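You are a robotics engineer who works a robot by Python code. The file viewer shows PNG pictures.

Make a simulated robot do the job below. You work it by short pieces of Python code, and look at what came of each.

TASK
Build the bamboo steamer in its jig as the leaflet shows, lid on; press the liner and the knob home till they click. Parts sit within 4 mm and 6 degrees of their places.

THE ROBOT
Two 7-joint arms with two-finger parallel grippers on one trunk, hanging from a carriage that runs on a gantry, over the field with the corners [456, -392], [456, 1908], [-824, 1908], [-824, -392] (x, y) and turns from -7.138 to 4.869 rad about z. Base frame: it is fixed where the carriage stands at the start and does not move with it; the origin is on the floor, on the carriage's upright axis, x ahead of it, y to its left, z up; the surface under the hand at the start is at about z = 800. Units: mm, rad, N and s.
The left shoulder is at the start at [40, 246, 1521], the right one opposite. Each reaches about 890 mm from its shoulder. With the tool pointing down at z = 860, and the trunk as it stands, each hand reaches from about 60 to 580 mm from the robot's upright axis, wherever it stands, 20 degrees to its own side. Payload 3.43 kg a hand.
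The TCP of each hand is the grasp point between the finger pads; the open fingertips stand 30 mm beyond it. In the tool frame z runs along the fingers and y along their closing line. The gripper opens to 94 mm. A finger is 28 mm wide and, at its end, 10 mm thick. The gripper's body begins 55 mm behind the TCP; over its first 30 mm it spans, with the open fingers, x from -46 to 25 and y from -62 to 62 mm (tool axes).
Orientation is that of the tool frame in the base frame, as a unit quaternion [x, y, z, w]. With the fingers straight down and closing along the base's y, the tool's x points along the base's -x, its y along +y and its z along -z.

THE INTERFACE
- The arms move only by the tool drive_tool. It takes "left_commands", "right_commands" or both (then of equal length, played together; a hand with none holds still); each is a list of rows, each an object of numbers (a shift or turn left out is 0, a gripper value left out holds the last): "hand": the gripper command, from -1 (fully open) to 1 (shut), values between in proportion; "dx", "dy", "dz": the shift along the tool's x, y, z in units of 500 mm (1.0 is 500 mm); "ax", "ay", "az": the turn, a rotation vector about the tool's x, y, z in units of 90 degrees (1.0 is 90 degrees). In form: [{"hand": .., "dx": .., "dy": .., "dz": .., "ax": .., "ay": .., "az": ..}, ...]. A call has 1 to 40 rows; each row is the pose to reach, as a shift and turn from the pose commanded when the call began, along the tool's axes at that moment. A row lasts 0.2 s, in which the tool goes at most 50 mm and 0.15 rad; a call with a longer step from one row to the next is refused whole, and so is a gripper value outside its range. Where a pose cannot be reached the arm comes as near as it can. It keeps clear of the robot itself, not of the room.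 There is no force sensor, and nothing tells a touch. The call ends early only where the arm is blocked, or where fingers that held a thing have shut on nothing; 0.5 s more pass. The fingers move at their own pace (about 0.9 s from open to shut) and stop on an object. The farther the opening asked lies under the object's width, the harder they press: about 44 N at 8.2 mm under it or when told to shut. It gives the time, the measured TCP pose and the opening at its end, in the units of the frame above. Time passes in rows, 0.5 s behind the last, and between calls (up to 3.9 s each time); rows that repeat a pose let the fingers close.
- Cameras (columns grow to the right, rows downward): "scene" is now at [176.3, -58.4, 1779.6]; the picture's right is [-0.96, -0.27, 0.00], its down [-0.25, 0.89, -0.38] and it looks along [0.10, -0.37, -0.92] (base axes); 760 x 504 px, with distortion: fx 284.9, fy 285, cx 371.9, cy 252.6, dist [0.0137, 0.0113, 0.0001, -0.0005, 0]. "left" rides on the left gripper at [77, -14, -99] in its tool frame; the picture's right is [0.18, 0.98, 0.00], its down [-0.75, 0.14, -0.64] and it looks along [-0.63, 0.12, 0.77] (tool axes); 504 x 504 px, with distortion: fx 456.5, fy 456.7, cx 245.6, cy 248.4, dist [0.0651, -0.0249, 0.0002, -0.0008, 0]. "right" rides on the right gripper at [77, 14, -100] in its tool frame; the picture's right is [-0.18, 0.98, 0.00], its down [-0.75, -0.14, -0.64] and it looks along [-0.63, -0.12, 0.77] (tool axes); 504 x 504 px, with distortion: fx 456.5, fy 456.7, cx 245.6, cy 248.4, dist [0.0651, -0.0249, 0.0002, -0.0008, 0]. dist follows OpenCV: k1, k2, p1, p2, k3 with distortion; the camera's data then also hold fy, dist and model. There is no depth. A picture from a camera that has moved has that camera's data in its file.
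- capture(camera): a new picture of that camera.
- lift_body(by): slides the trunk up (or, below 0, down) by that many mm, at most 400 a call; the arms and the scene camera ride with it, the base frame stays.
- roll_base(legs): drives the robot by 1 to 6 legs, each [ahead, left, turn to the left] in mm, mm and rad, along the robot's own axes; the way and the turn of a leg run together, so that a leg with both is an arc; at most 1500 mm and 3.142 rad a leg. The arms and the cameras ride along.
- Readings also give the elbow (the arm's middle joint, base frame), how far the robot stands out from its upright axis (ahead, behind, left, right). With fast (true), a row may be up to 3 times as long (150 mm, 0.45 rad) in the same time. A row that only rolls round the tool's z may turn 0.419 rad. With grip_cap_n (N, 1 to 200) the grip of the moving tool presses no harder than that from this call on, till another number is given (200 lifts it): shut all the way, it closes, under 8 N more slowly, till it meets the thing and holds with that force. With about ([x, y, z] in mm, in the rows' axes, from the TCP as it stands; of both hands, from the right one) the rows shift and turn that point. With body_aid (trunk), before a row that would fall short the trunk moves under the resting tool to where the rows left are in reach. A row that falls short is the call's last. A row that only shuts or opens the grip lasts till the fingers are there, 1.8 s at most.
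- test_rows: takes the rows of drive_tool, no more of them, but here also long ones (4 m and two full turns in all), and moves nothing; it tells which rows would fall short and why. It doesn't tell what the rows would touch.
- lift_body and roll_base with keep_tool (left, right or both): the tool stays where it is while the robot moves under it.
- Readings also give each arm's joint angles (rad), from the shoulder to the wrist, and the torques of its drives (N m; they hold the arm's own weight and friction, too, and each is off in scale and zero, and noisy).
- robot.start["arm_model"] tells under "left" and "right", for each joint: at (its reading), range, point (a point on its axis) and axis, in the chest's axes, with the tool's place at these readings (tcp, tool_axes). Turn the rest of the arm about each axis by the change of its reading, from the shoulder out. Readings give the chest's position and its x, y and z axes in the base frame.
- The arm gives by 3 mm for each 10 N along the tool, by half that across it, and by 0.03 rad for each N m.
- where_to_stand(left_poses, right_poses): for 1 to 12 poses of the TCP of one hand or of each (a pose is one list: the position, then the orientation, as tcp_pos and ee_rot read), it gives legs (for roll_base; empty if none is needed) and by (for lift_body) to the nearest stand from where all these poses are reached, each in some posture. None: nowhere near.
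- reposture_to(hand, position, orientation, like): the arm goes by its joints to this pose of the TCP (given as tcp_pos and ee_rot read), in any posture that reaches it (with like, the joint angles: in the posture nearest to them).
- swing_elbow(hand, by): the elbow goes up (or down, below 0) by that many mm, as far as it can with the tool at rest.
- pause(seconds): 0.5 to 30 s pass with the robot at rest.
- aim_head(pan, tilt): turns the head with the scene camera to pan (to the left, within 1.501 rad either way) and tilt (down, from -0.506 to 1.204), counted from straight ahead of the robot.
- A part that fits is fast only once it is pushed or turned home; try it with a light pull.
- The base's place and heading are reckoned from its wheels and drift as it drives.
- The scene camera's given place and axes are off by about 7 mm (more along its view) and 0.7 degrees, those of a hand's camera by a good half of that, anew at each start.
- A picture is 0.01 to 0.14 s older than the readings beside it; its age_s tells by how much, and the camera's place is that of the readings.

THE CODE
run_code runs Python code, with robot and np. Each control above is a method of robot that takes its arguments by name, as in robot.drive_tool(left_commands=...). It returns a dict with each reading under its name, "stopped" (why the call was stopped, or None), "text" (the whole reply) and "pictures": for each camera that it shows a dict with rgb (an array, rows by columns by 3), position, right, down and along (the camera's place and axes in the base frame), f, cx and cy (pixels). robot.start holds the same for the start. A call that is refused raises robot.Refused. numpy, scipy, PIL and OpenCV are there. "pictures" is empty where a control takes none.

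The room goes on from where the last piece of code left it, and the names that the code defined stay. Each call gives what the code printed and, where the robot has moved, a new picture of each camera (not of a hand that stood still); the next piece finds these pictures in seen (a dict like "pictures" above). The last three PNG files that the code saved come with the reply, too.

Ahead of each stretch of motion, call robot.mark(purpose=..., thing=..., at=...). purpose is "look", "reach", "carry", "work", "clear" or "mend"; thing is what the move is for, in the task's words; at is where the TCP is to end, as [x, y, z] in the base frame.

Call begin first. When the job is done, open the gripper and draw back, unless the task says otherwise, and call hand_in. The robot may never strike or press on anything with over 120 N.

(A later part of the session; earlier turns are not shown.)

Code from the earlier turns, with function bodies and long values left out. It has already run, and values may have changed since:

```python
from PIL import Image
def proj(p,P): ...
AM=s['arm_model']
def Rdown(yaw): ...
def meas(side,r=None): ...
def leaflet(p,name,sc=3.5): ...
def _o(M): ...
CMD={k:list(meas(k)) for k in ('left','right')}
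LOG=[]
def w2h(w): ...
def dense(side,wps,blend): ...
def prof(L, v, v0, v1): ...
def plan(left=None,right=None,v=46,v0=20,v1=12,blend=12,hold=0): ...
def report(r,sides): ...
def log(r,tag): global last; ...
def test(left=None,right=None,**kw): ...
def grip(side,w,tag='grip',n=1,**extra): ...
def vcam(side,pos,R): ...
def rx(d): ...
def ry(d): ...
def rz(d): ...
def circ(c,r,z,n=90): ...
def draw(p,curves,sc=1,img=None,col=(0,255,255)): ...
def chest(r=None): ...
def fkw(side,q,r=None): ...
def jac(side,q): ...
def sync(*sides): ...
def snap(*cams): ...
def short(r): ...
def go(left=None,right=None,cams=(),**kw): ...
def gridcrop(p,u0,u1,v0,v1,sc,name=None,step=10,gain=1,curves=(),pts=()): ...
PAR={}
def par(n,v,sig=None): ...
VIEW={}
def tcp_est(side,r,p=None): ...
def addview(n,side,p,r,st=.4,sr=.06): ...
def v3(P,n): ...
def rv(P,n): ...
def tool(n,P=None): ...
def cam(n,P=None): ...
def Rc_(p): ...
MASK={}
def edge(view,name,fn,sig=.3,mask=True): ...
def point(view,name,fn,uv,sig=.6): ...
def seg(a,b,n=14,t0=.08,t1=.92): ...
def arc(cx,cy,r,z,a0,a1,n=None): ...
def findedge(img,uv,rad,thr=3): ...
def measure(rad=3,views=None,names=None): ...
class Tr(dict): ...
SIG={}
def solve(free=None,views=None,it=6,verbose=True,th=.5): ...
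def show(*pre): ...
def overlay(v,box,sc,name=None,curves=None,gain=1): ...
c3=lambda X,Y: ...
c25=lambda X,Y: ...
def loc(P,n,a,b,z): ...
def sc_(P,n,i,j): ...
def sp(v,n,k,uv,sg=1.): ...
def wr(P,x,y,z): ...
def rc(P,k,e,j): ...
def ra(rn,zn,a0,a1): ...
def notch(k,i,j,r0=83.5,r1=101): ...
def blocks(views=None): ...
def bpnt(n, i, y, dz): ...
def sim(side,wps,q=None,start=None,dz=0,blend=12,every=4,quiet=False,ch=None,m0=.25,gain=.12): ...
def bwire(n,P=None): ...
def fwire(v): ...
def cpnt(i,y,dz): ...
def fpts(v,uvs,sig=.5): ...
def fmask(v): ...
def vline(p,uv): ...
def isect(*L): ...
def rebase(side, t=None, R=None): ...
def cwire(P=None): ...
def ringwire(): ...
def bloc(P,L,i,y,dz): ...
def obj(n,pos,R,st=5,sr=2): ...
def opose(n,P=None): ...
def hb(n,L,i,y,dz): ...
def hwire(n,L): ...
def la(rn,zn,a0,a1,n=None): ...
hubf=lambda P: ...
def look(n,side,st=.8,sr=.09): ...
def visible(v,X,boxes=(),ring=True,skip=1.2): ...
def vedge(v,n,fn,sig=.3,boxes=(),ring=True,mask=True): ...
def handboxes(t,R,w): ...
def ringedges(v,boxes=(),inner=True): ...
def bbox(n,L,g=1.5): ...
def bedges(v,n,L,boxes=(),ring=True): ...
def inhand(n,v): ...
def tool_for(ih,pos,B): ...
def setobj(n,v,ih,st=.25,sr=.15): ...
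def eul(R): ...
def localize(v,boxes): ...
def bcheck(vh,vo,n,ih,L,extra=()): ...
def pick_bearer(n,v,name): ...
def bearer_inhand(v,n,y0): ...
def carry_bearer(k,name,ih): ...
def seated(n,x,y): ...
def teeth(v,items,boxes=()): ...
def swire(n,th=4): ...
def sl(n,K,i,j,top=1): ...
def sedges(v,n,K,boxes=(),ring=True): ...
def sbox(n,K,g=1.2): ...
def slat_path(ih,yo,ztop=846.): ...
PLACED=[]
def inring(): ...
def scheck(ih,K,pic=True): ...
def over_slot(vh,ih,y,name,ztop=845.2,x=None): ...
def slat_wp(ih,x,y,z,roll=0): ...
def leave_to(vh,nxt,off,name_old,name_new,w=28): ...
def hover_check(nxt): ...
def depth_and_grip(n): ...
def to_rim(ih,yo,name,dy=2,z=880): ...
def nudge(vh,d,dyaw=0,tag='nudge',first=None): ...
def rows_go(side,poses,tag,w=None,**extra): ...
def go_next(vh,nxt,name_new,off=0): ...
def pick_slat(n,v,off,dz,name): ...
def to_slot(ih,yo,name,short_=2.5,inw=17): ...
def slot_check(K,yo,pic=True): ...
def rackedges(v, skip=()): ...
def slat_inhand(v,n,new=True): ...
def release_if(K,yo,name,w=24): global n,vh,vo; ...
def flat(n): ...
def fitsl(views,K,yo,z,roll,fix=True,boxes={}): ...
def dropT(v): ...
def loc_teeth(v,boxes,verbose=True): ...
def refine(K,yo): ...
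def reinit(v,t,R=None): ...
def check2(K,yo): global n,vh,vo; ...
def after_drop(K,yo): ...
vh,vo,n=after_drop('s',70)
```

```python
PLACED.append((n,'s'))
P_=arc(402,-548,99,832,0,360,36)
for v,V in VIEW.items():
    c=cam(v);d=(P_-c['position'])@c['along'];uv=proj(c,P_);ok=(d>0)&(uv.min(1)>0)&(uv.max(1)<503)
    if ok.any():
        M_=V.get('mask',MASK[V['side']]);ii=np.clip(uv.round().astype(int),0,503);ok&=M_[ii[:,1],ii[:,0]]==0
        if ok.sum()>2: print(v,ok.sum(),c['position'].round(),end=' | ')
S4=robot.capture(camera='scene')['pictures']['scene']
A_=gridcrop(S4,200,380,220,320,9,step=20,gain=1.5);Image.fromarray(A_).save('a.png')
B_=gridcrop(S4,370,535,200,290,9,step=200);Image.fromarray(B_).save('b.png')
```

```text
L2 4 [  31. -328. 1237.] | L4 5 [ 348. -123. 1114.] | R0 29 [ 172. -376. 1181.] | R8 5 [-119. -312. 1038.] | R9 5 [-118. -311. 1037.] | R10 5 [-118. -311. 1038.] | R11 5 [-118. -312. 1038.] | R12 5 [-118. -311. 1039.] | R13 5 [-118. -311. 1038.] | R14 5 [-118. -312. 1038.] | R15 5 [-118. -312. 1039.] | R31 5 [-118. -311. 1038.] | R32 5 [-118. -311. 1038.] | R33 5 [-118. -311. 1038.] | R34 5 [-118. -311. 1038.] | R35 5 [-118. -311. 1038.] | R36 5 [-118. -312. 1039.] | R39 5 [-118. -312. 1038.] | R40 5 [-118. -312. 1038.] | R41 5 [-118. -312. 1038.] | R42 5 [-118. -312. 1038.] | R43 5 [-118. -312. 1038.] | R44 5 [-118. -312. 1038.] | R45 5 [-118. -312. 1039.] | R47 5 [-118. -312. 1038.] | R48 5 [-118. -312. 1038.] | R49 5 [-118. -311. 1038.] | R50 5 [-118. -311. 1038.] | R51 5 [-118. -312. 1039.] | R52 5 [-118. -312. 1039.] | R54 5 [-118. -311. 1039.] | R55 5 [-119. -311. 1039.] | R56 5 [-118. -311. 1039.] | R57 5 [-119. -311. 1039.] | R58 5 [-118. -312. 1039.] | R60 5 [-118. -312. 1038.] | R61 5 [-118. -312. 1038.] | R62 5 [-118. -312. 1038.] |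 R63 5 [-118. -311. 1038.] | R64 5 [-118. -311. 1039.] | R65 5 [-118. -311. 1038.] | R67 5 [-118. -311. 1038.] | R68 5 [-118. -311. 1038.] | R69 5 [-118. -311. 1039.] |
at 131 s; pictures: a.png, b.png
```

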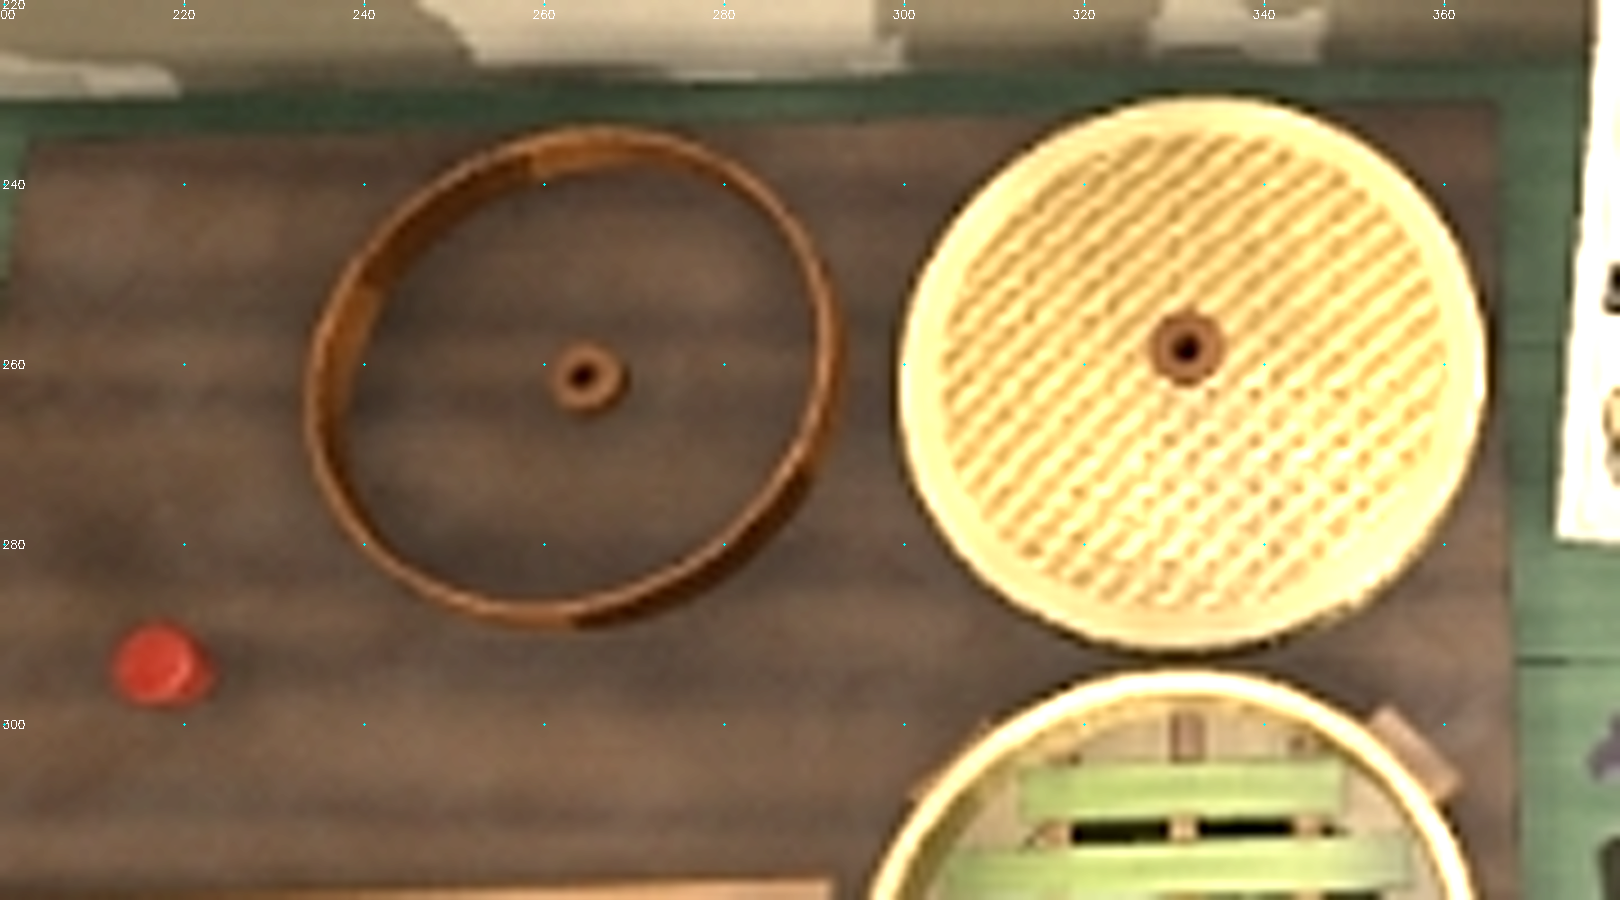

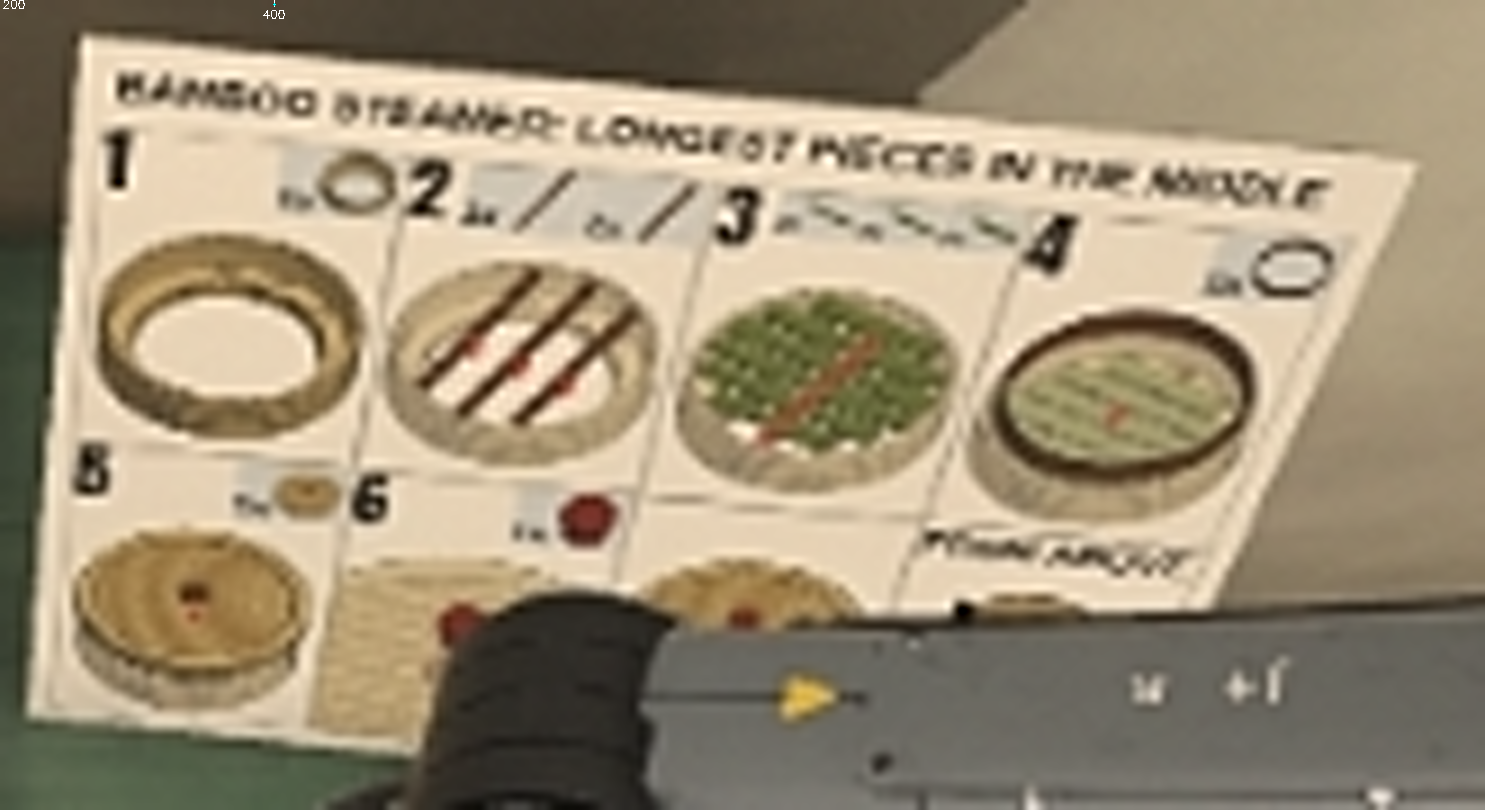

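```python
Image.fromarray(gridcrop(cam('R0'),0,504,0,504,3,step=50,gain=1.3)).save('a.png')
Image.fromarray(np.hstack([gridcrop(cam('L4'),0,504,0,400,2,step=50,gain=1.3),gridcrop(cam('L2'),0,504,0,400,2,step=50,gain=1.3)])).save('b.png')
Image.fromarray(gridcrop(cam('R69'),0,504,0,400,3.5,step=50,gain=1.3)).save('c.png')
```

```text
at 131 s; pictures: a.png, c.png
```

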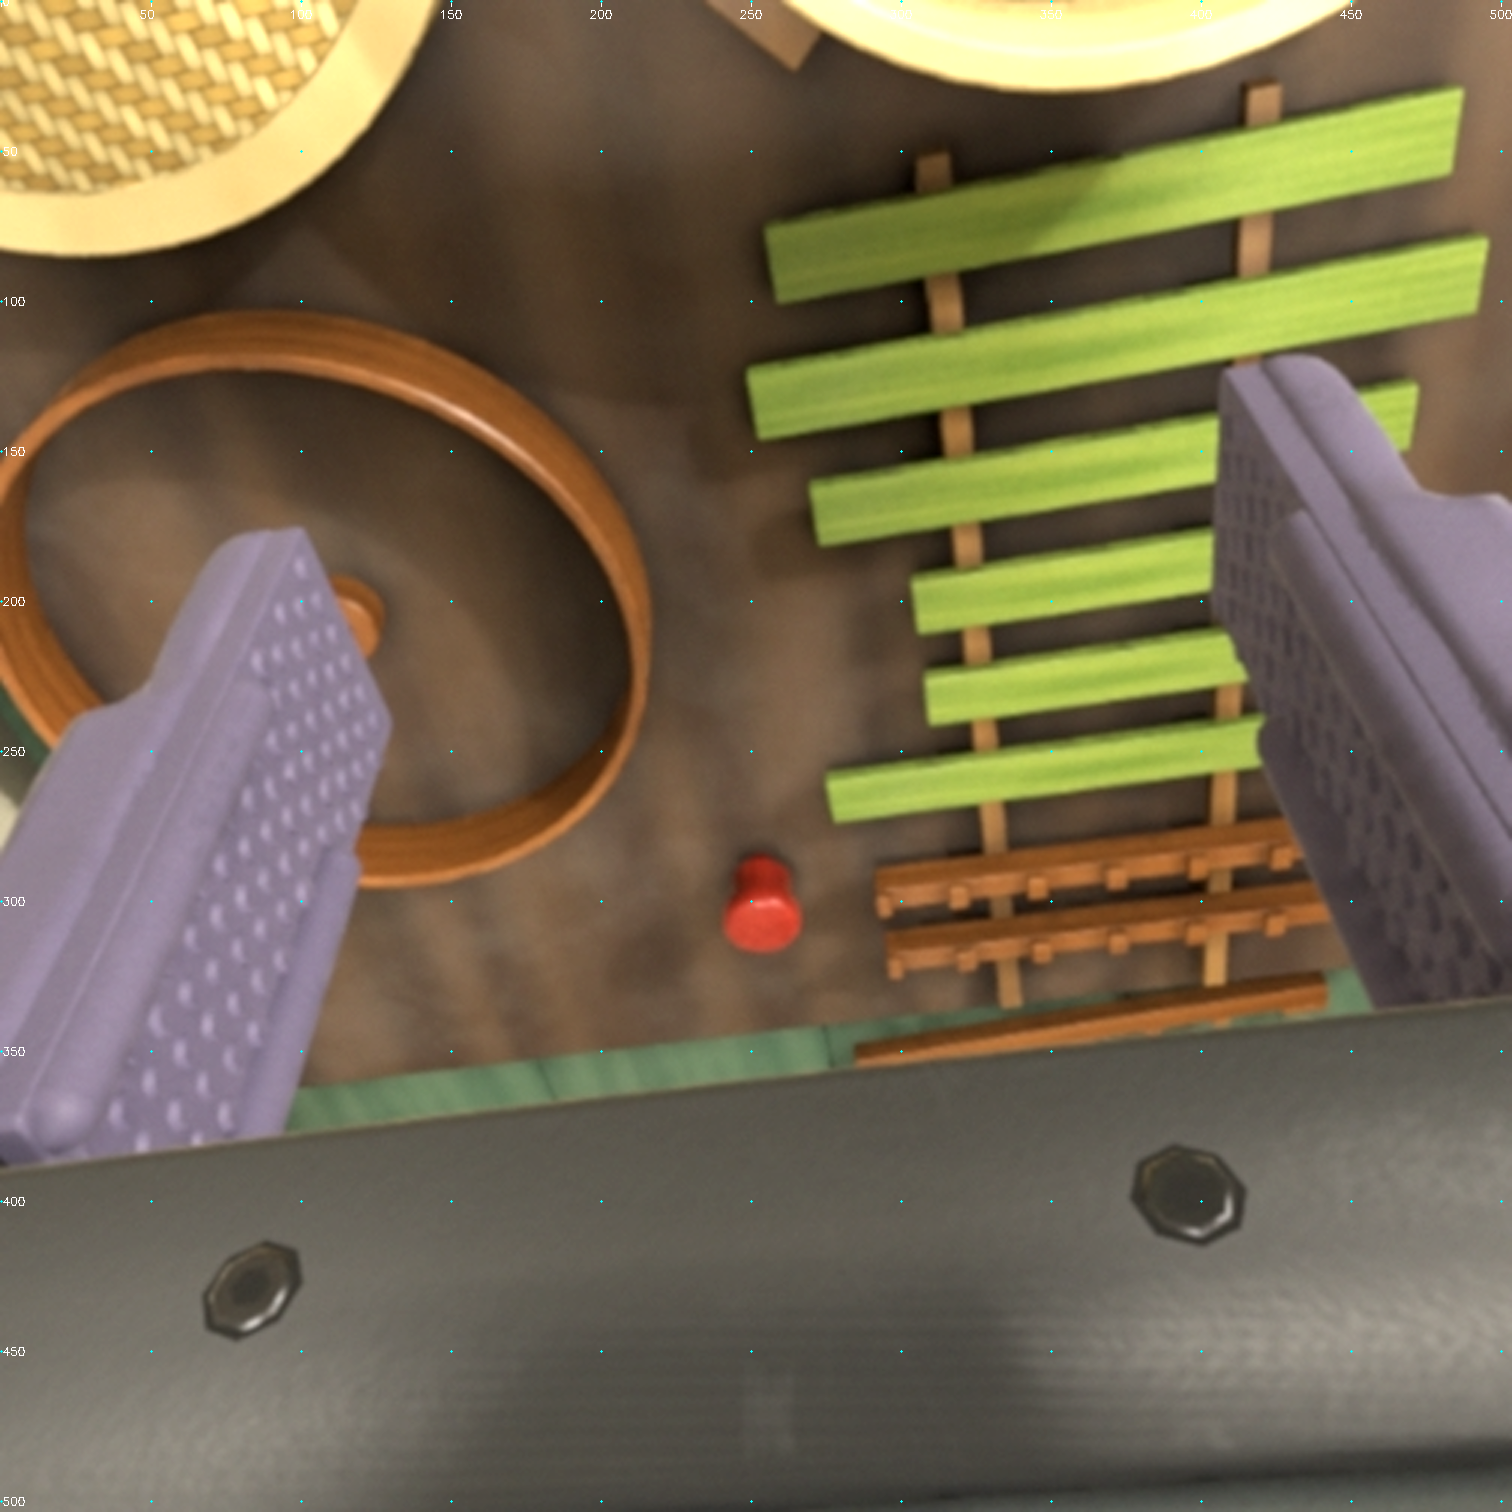

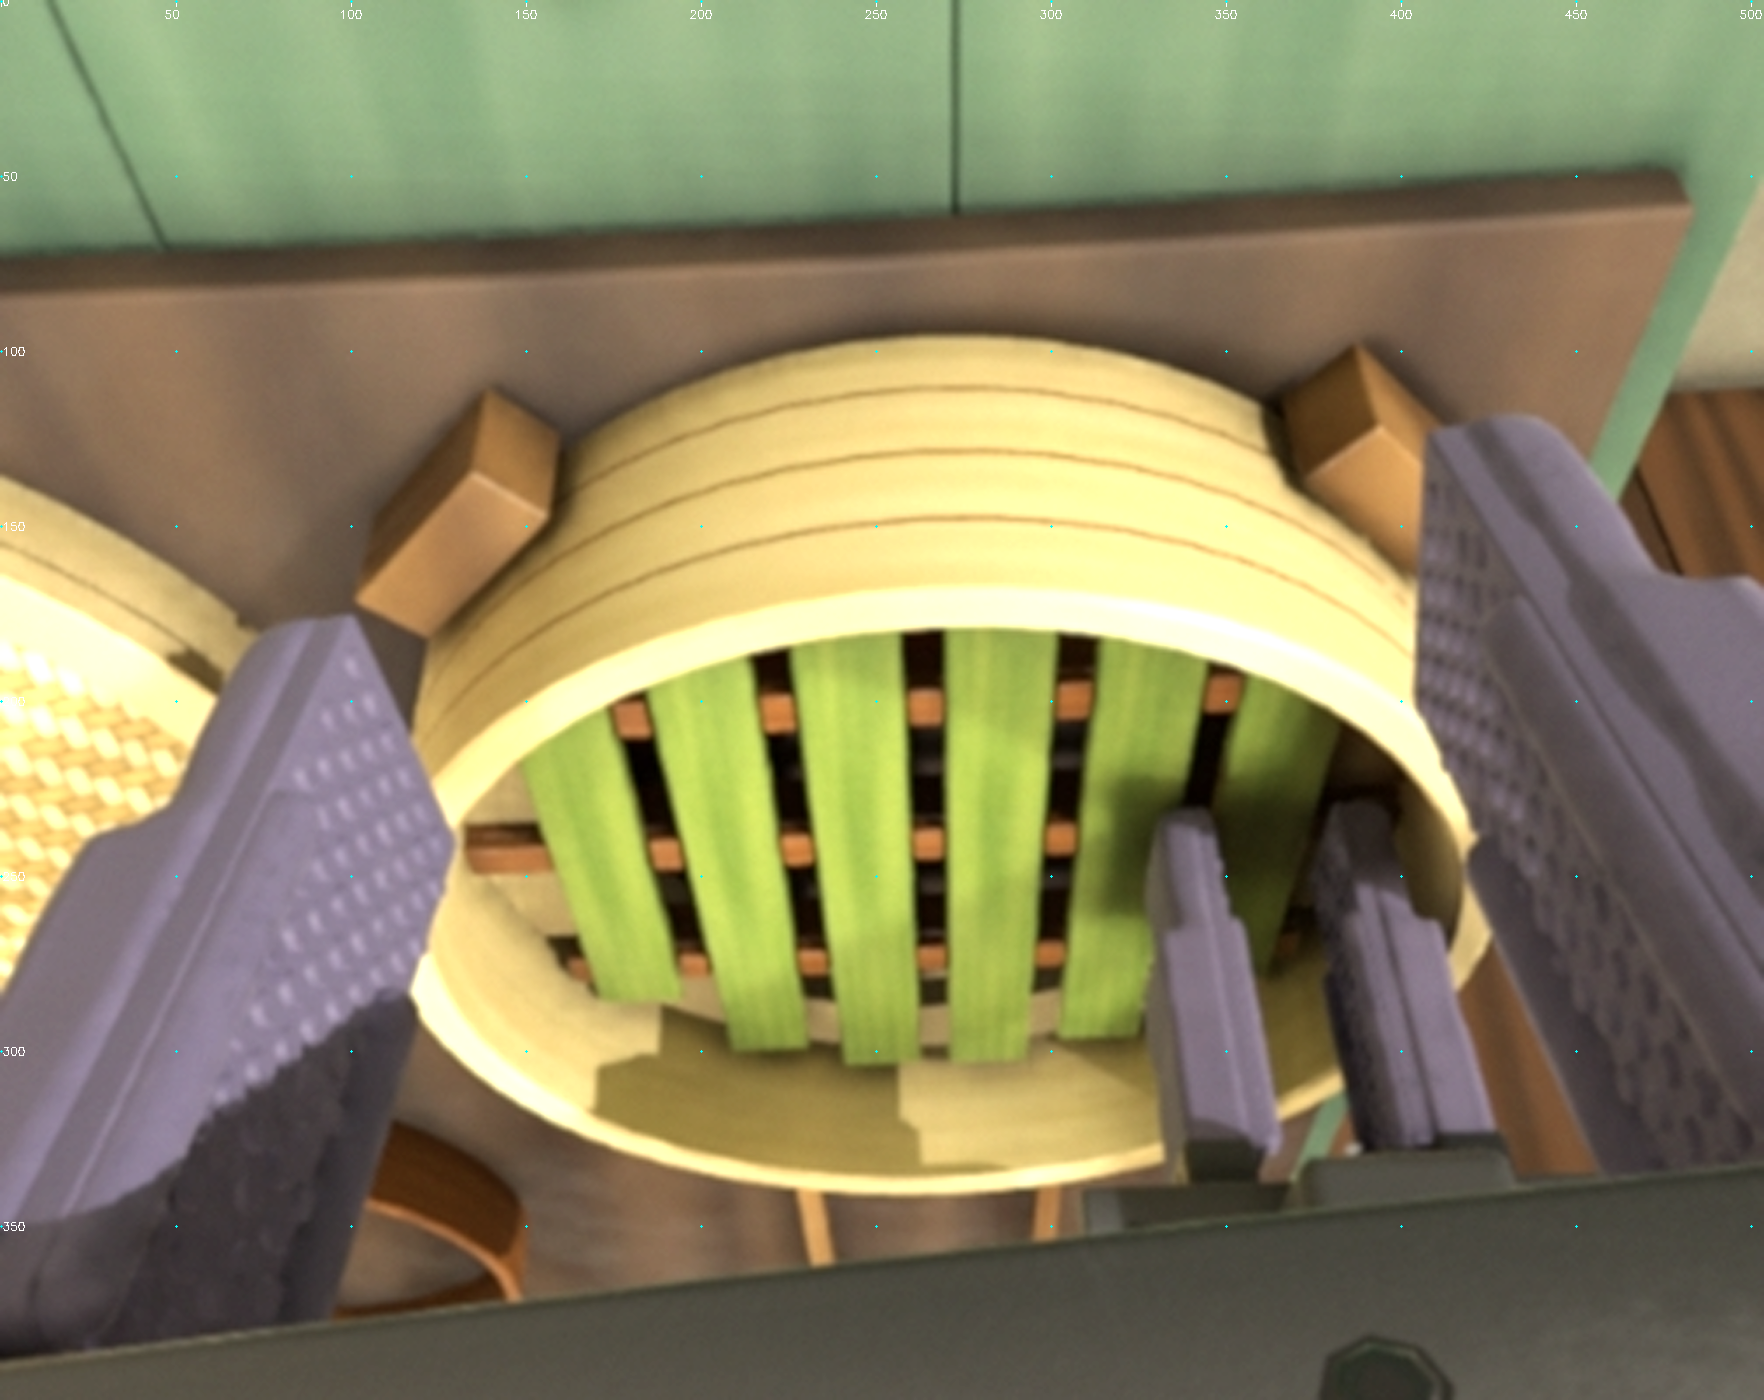

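```python
par('ln_x',402,10);par('ln_y',-548,10);par('ln_Ro',99.5,3);par('ln_Ri',95,3);par('ln_zt',834,10);par('ln_zb',809.7,.4)
def lna(r,z,a0,a1): return lambda P:arc(P['ln_x'],P['ln_y'],P[r],P[z],a0,a1)
def lnedges(v,boxes=()):
    c=cam(v)['position'];a=np.degrees(np.arctan2(c[1]-PAR['ln_y'],c[0]-PAR['ln_x']));D=np.hypot(c[1]-PAR['ln_y'],c[0]-PAR['ln_x']);h=np.degrees(np.arccos(min(99/D,1)))
    if D>110:
        vedge(v,'lnob',lna('ln_Ro','ln_zb',a-h+8,a+h-8),.5,boxes);vedge(v,'lnit',lna('ln_Ri','ln_zt',a-h+8,a+h-8),.4,boxes)
    vedge(v,'lnot',lna('ln_Ro','ln_zt',a+h+8,a+360-h-8),.4,boxes);vedge(v,'lnib',lna('ln_Ri','ln_zb',a+h+25,a+360-h-25),.5,boxes)
def lnwire(): return [arc(PAR['ln_x'],PAR['ln_y'],PAR[r],PAR[z],0,360) for r in ('ln_Ro','ln_Ri') for z in ('ln_zt','ln_zb')]
Image.fromarray(overlay('R0',(0,260,80,320),5,curves=lnwire())).save('a.png')
```

```text
at 131 s; pictures: a.png
```

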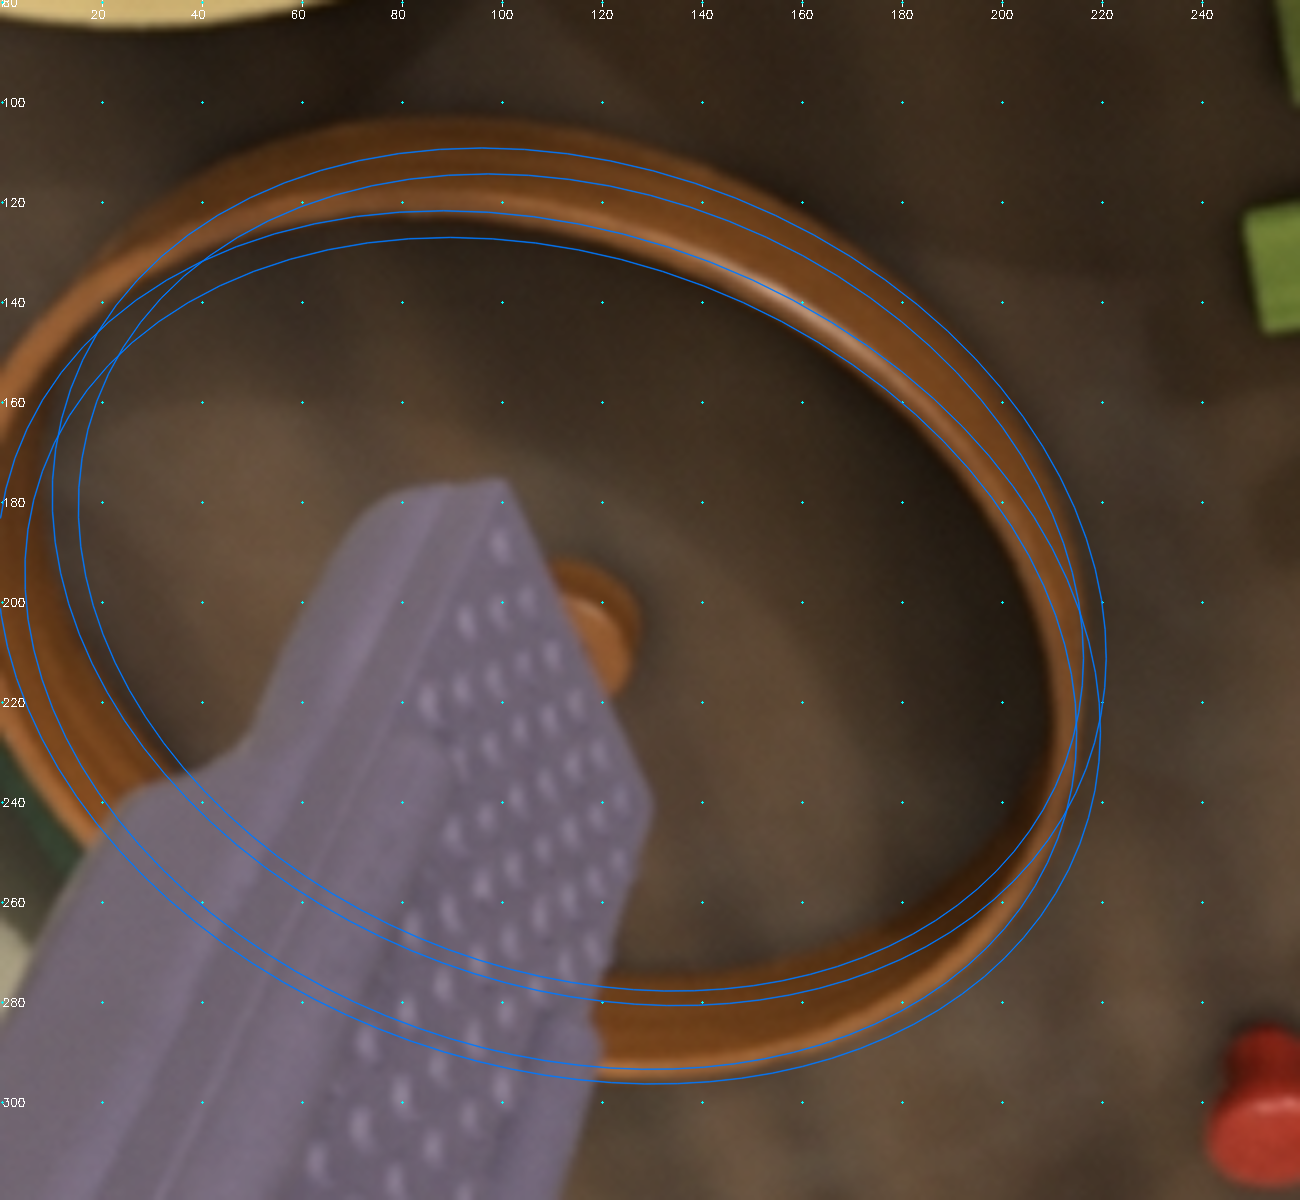

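```python
PAR['ln_x']=397.5;PAR['ln_y']=-552;PAR['ln_zt']=837;PAR['ln_Ri']=96
vs=['R0','R69','L4','R65']
for v in vs: lnedges(v)
for rad in (4,3,2): measure(rad,vs,['ln']);solve(free=['ln_'],views=vs,th=1)
print({k:(round(PAR[k],2),round(SIG[k],2)) for k in PAR if k.startswith('ln_')})
Image.fromarray(overlay('R0',(0,260,80,320),4)).save('a.png')
Image.fromarray(np.hstack([overlay('L4',(0,504,0,400),2,gain=1.3),overlay('R69',(80,180,300,400),8)])).save('b.png')
```

```text
median abs 0.14 n 1041 bad: [('R65', 'TR65Att2#0', 1.3), ('R65', 'TR65Ctt-3#0', 1.0), ('R69', 'lnit#0', 2.1), ('R69', 'lnib#0', 2.7), ('R65', 'lnib#0', 1.2), ('L4', 's6c0', 1.1)]
median abs 0.14 n 1064 bad: [('R65', 'TR65Att2#0', 1.3), ('R65', 'TR65Ctt-3#0', 1.0), ('R69', 'lnit#0', 2.6), ('L4', 's6c0', 1.1)]
median abs 0.14 n 1060 bad: [('R65', 'TR65Att2#0', 1.3), ('R65', 'TR65Ctt-3#0', 1.0), ('L4', 's6c0', 1.1)]
{'ln_x': (np.float64(396.43), np.float64(0.26)), 'ln_y': (np.float64(-551.43), np.float64(0.29)), 'ln_Ro': (np.float64(99.79), np.float64(0.27)), 'ln_Ri': (np.float64(95.64), np.float64(0.24)), 'ln_zt': (np.float64(836.91), np.float64(0.4)), 'ln_zb': (np.float64(809.24), np.float64(0.28))}
at 131 s; pictures: a.png, b.png
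```

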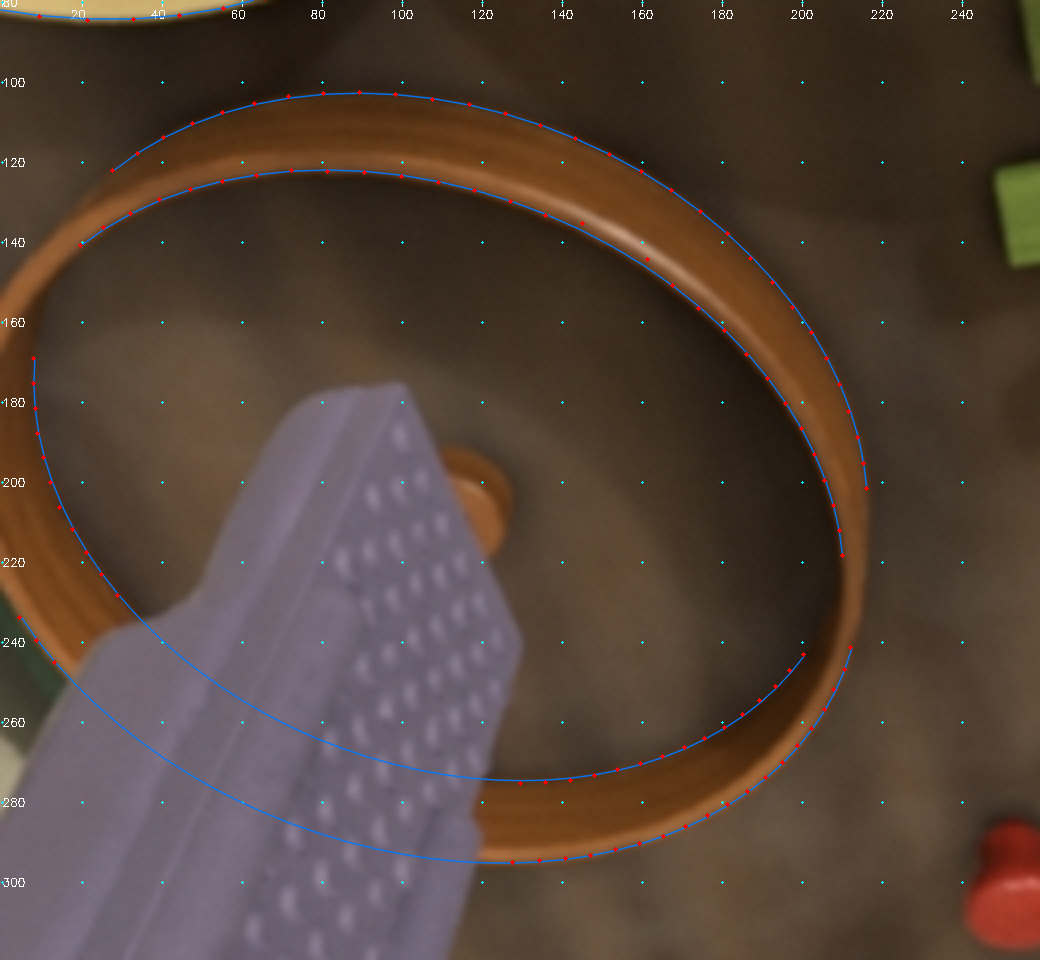

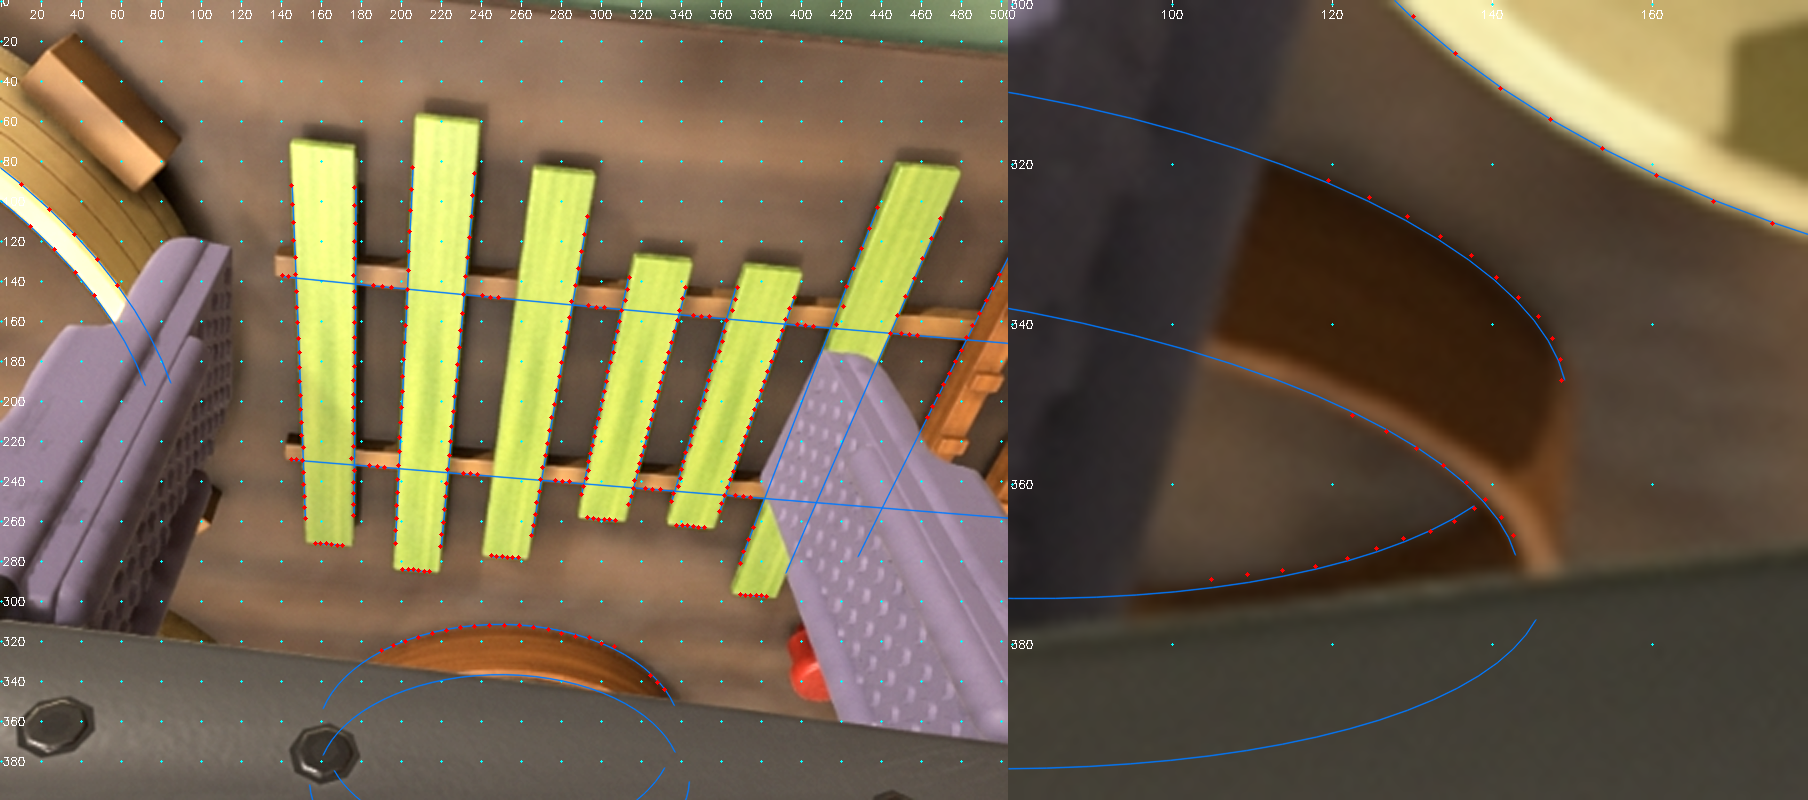

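```python
H=np.array([[157.2,-544.2,850]]);ims=[]
for v,V in VIEW.items():
    c=cam(v);d=(H-c['position'])@c['along'];uv=proj(c,H)[0]
    if d[0]>0 and uv.min()>10 and uv.max()<494:
        M_=V.get('mask',MASK[V['side']]);ii=uv.round().astype(int)
        if M_[ii[1],ii[0]]==0: print(v,uv.round(),c['position'].round(),end=' | ');ims.append((v,uv))
print()
for s_ in ('left','right'): print(s_,[np.round(j['range'],2).tolist() for j in robot.start['arm_model'][s_]['joints']] if 'joints' in robot.start['arm_model'][s_] else robot.start['arm_model'][s_].keys())
print([k for k in PAR if k.startswith(('ld','lid','l_'))])
print([(l['tag'],list(l['pics'])) for l in LOG if l['pics']])
```

```text
L2 [343. 176.] [  31. -328. 1237.] | L1 [423.  82.] [ -22. -424. 1259.] | 
left dict_keys(['at', 'range', 'point', 'axis', 'slides', 'tcp', 'tool_axes'])
right dict_keys(['at', 'range', 'point', 'axis', 'slides', 'tcp', 'tool_axes'])
['ld_x', 'ld_y', 'ld_R', 'ld_r', 'ld_z', 'ld_zr', 'ld_zb', 'ld_zh', 'ld_rh']
[('ring view', ['scene', 'right', 'left']), ('ring view', ['left', 'scene']), ('slats view', ['left']), ('bearer view', ['left', 'scene']), ('hover b3', ['left']), ('at b3', ['left']), ('grip b3', ['left']), ('handover approach', ['left', 'right', 'scene']), ('right at bearer', ['right']), ('right grips bearer', ['right']), ('left opens', ['right', 'left']), ('hover b3 over ring', ['left', 'right']), ('release b3', ['right', 'left'])]
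at 131 s; pictures: none, as the robot has not moved
```

```python
print(np.round(AM['left']['range'],2).tolist());print(np.round(AM['right']['range'],2).tolist())
print({k:round(PAR[k],2) for k in PAR if k.startswith('ld_')})
Image.fromarray(np.hstack([gridcrop(cam('L2'),200,480,40,320,3.4,step=50),gridcrop(cam('L1'),284,504,0,220,4.328,step=50)[:952]])).save('a.png')
Image.fromarray(np.hstack([gridcrop(cam('L2'),318,368,151,201,16,step=50),gridcrop(cam('L1'),398,448,57,107,16,step=50)])).save('b.png')
Image.fromarray(gridcrop(cam('L1'),0,504,0,400,3.5,step=500)).save('c.png')
```

```text
[[-1.15, 2.97], [-0.4, 2.57], [-2.57, 2.57], [0.03, 2.51], [-1.47, 1.47], [-2.01, 2.01], [-3.0, 3.0]]
[[-1.15, 2.97], [-0.4, 2.57], [-2.57, 2.57], [0.03, 2.51], [-1.47, 1.47], [-2.01, 2.01], [-3.0, 3.0]]
{'ld_x': np.float64(157.23), 'ld_y': np.float64(-544.01), 'ld_R': np.float64(112.94), 'ld_r': np.float64(98.25), 'ld_z': np.float64(833.91), 'ld_zr': np.float64(833.52), 'ld_zb': np.float64(812.34), 'ld_zh': np.float64(849.89), 'ld_rh': np.float64(15.6)}
at 131 s; pictures: a.png, b.png, c.png
```

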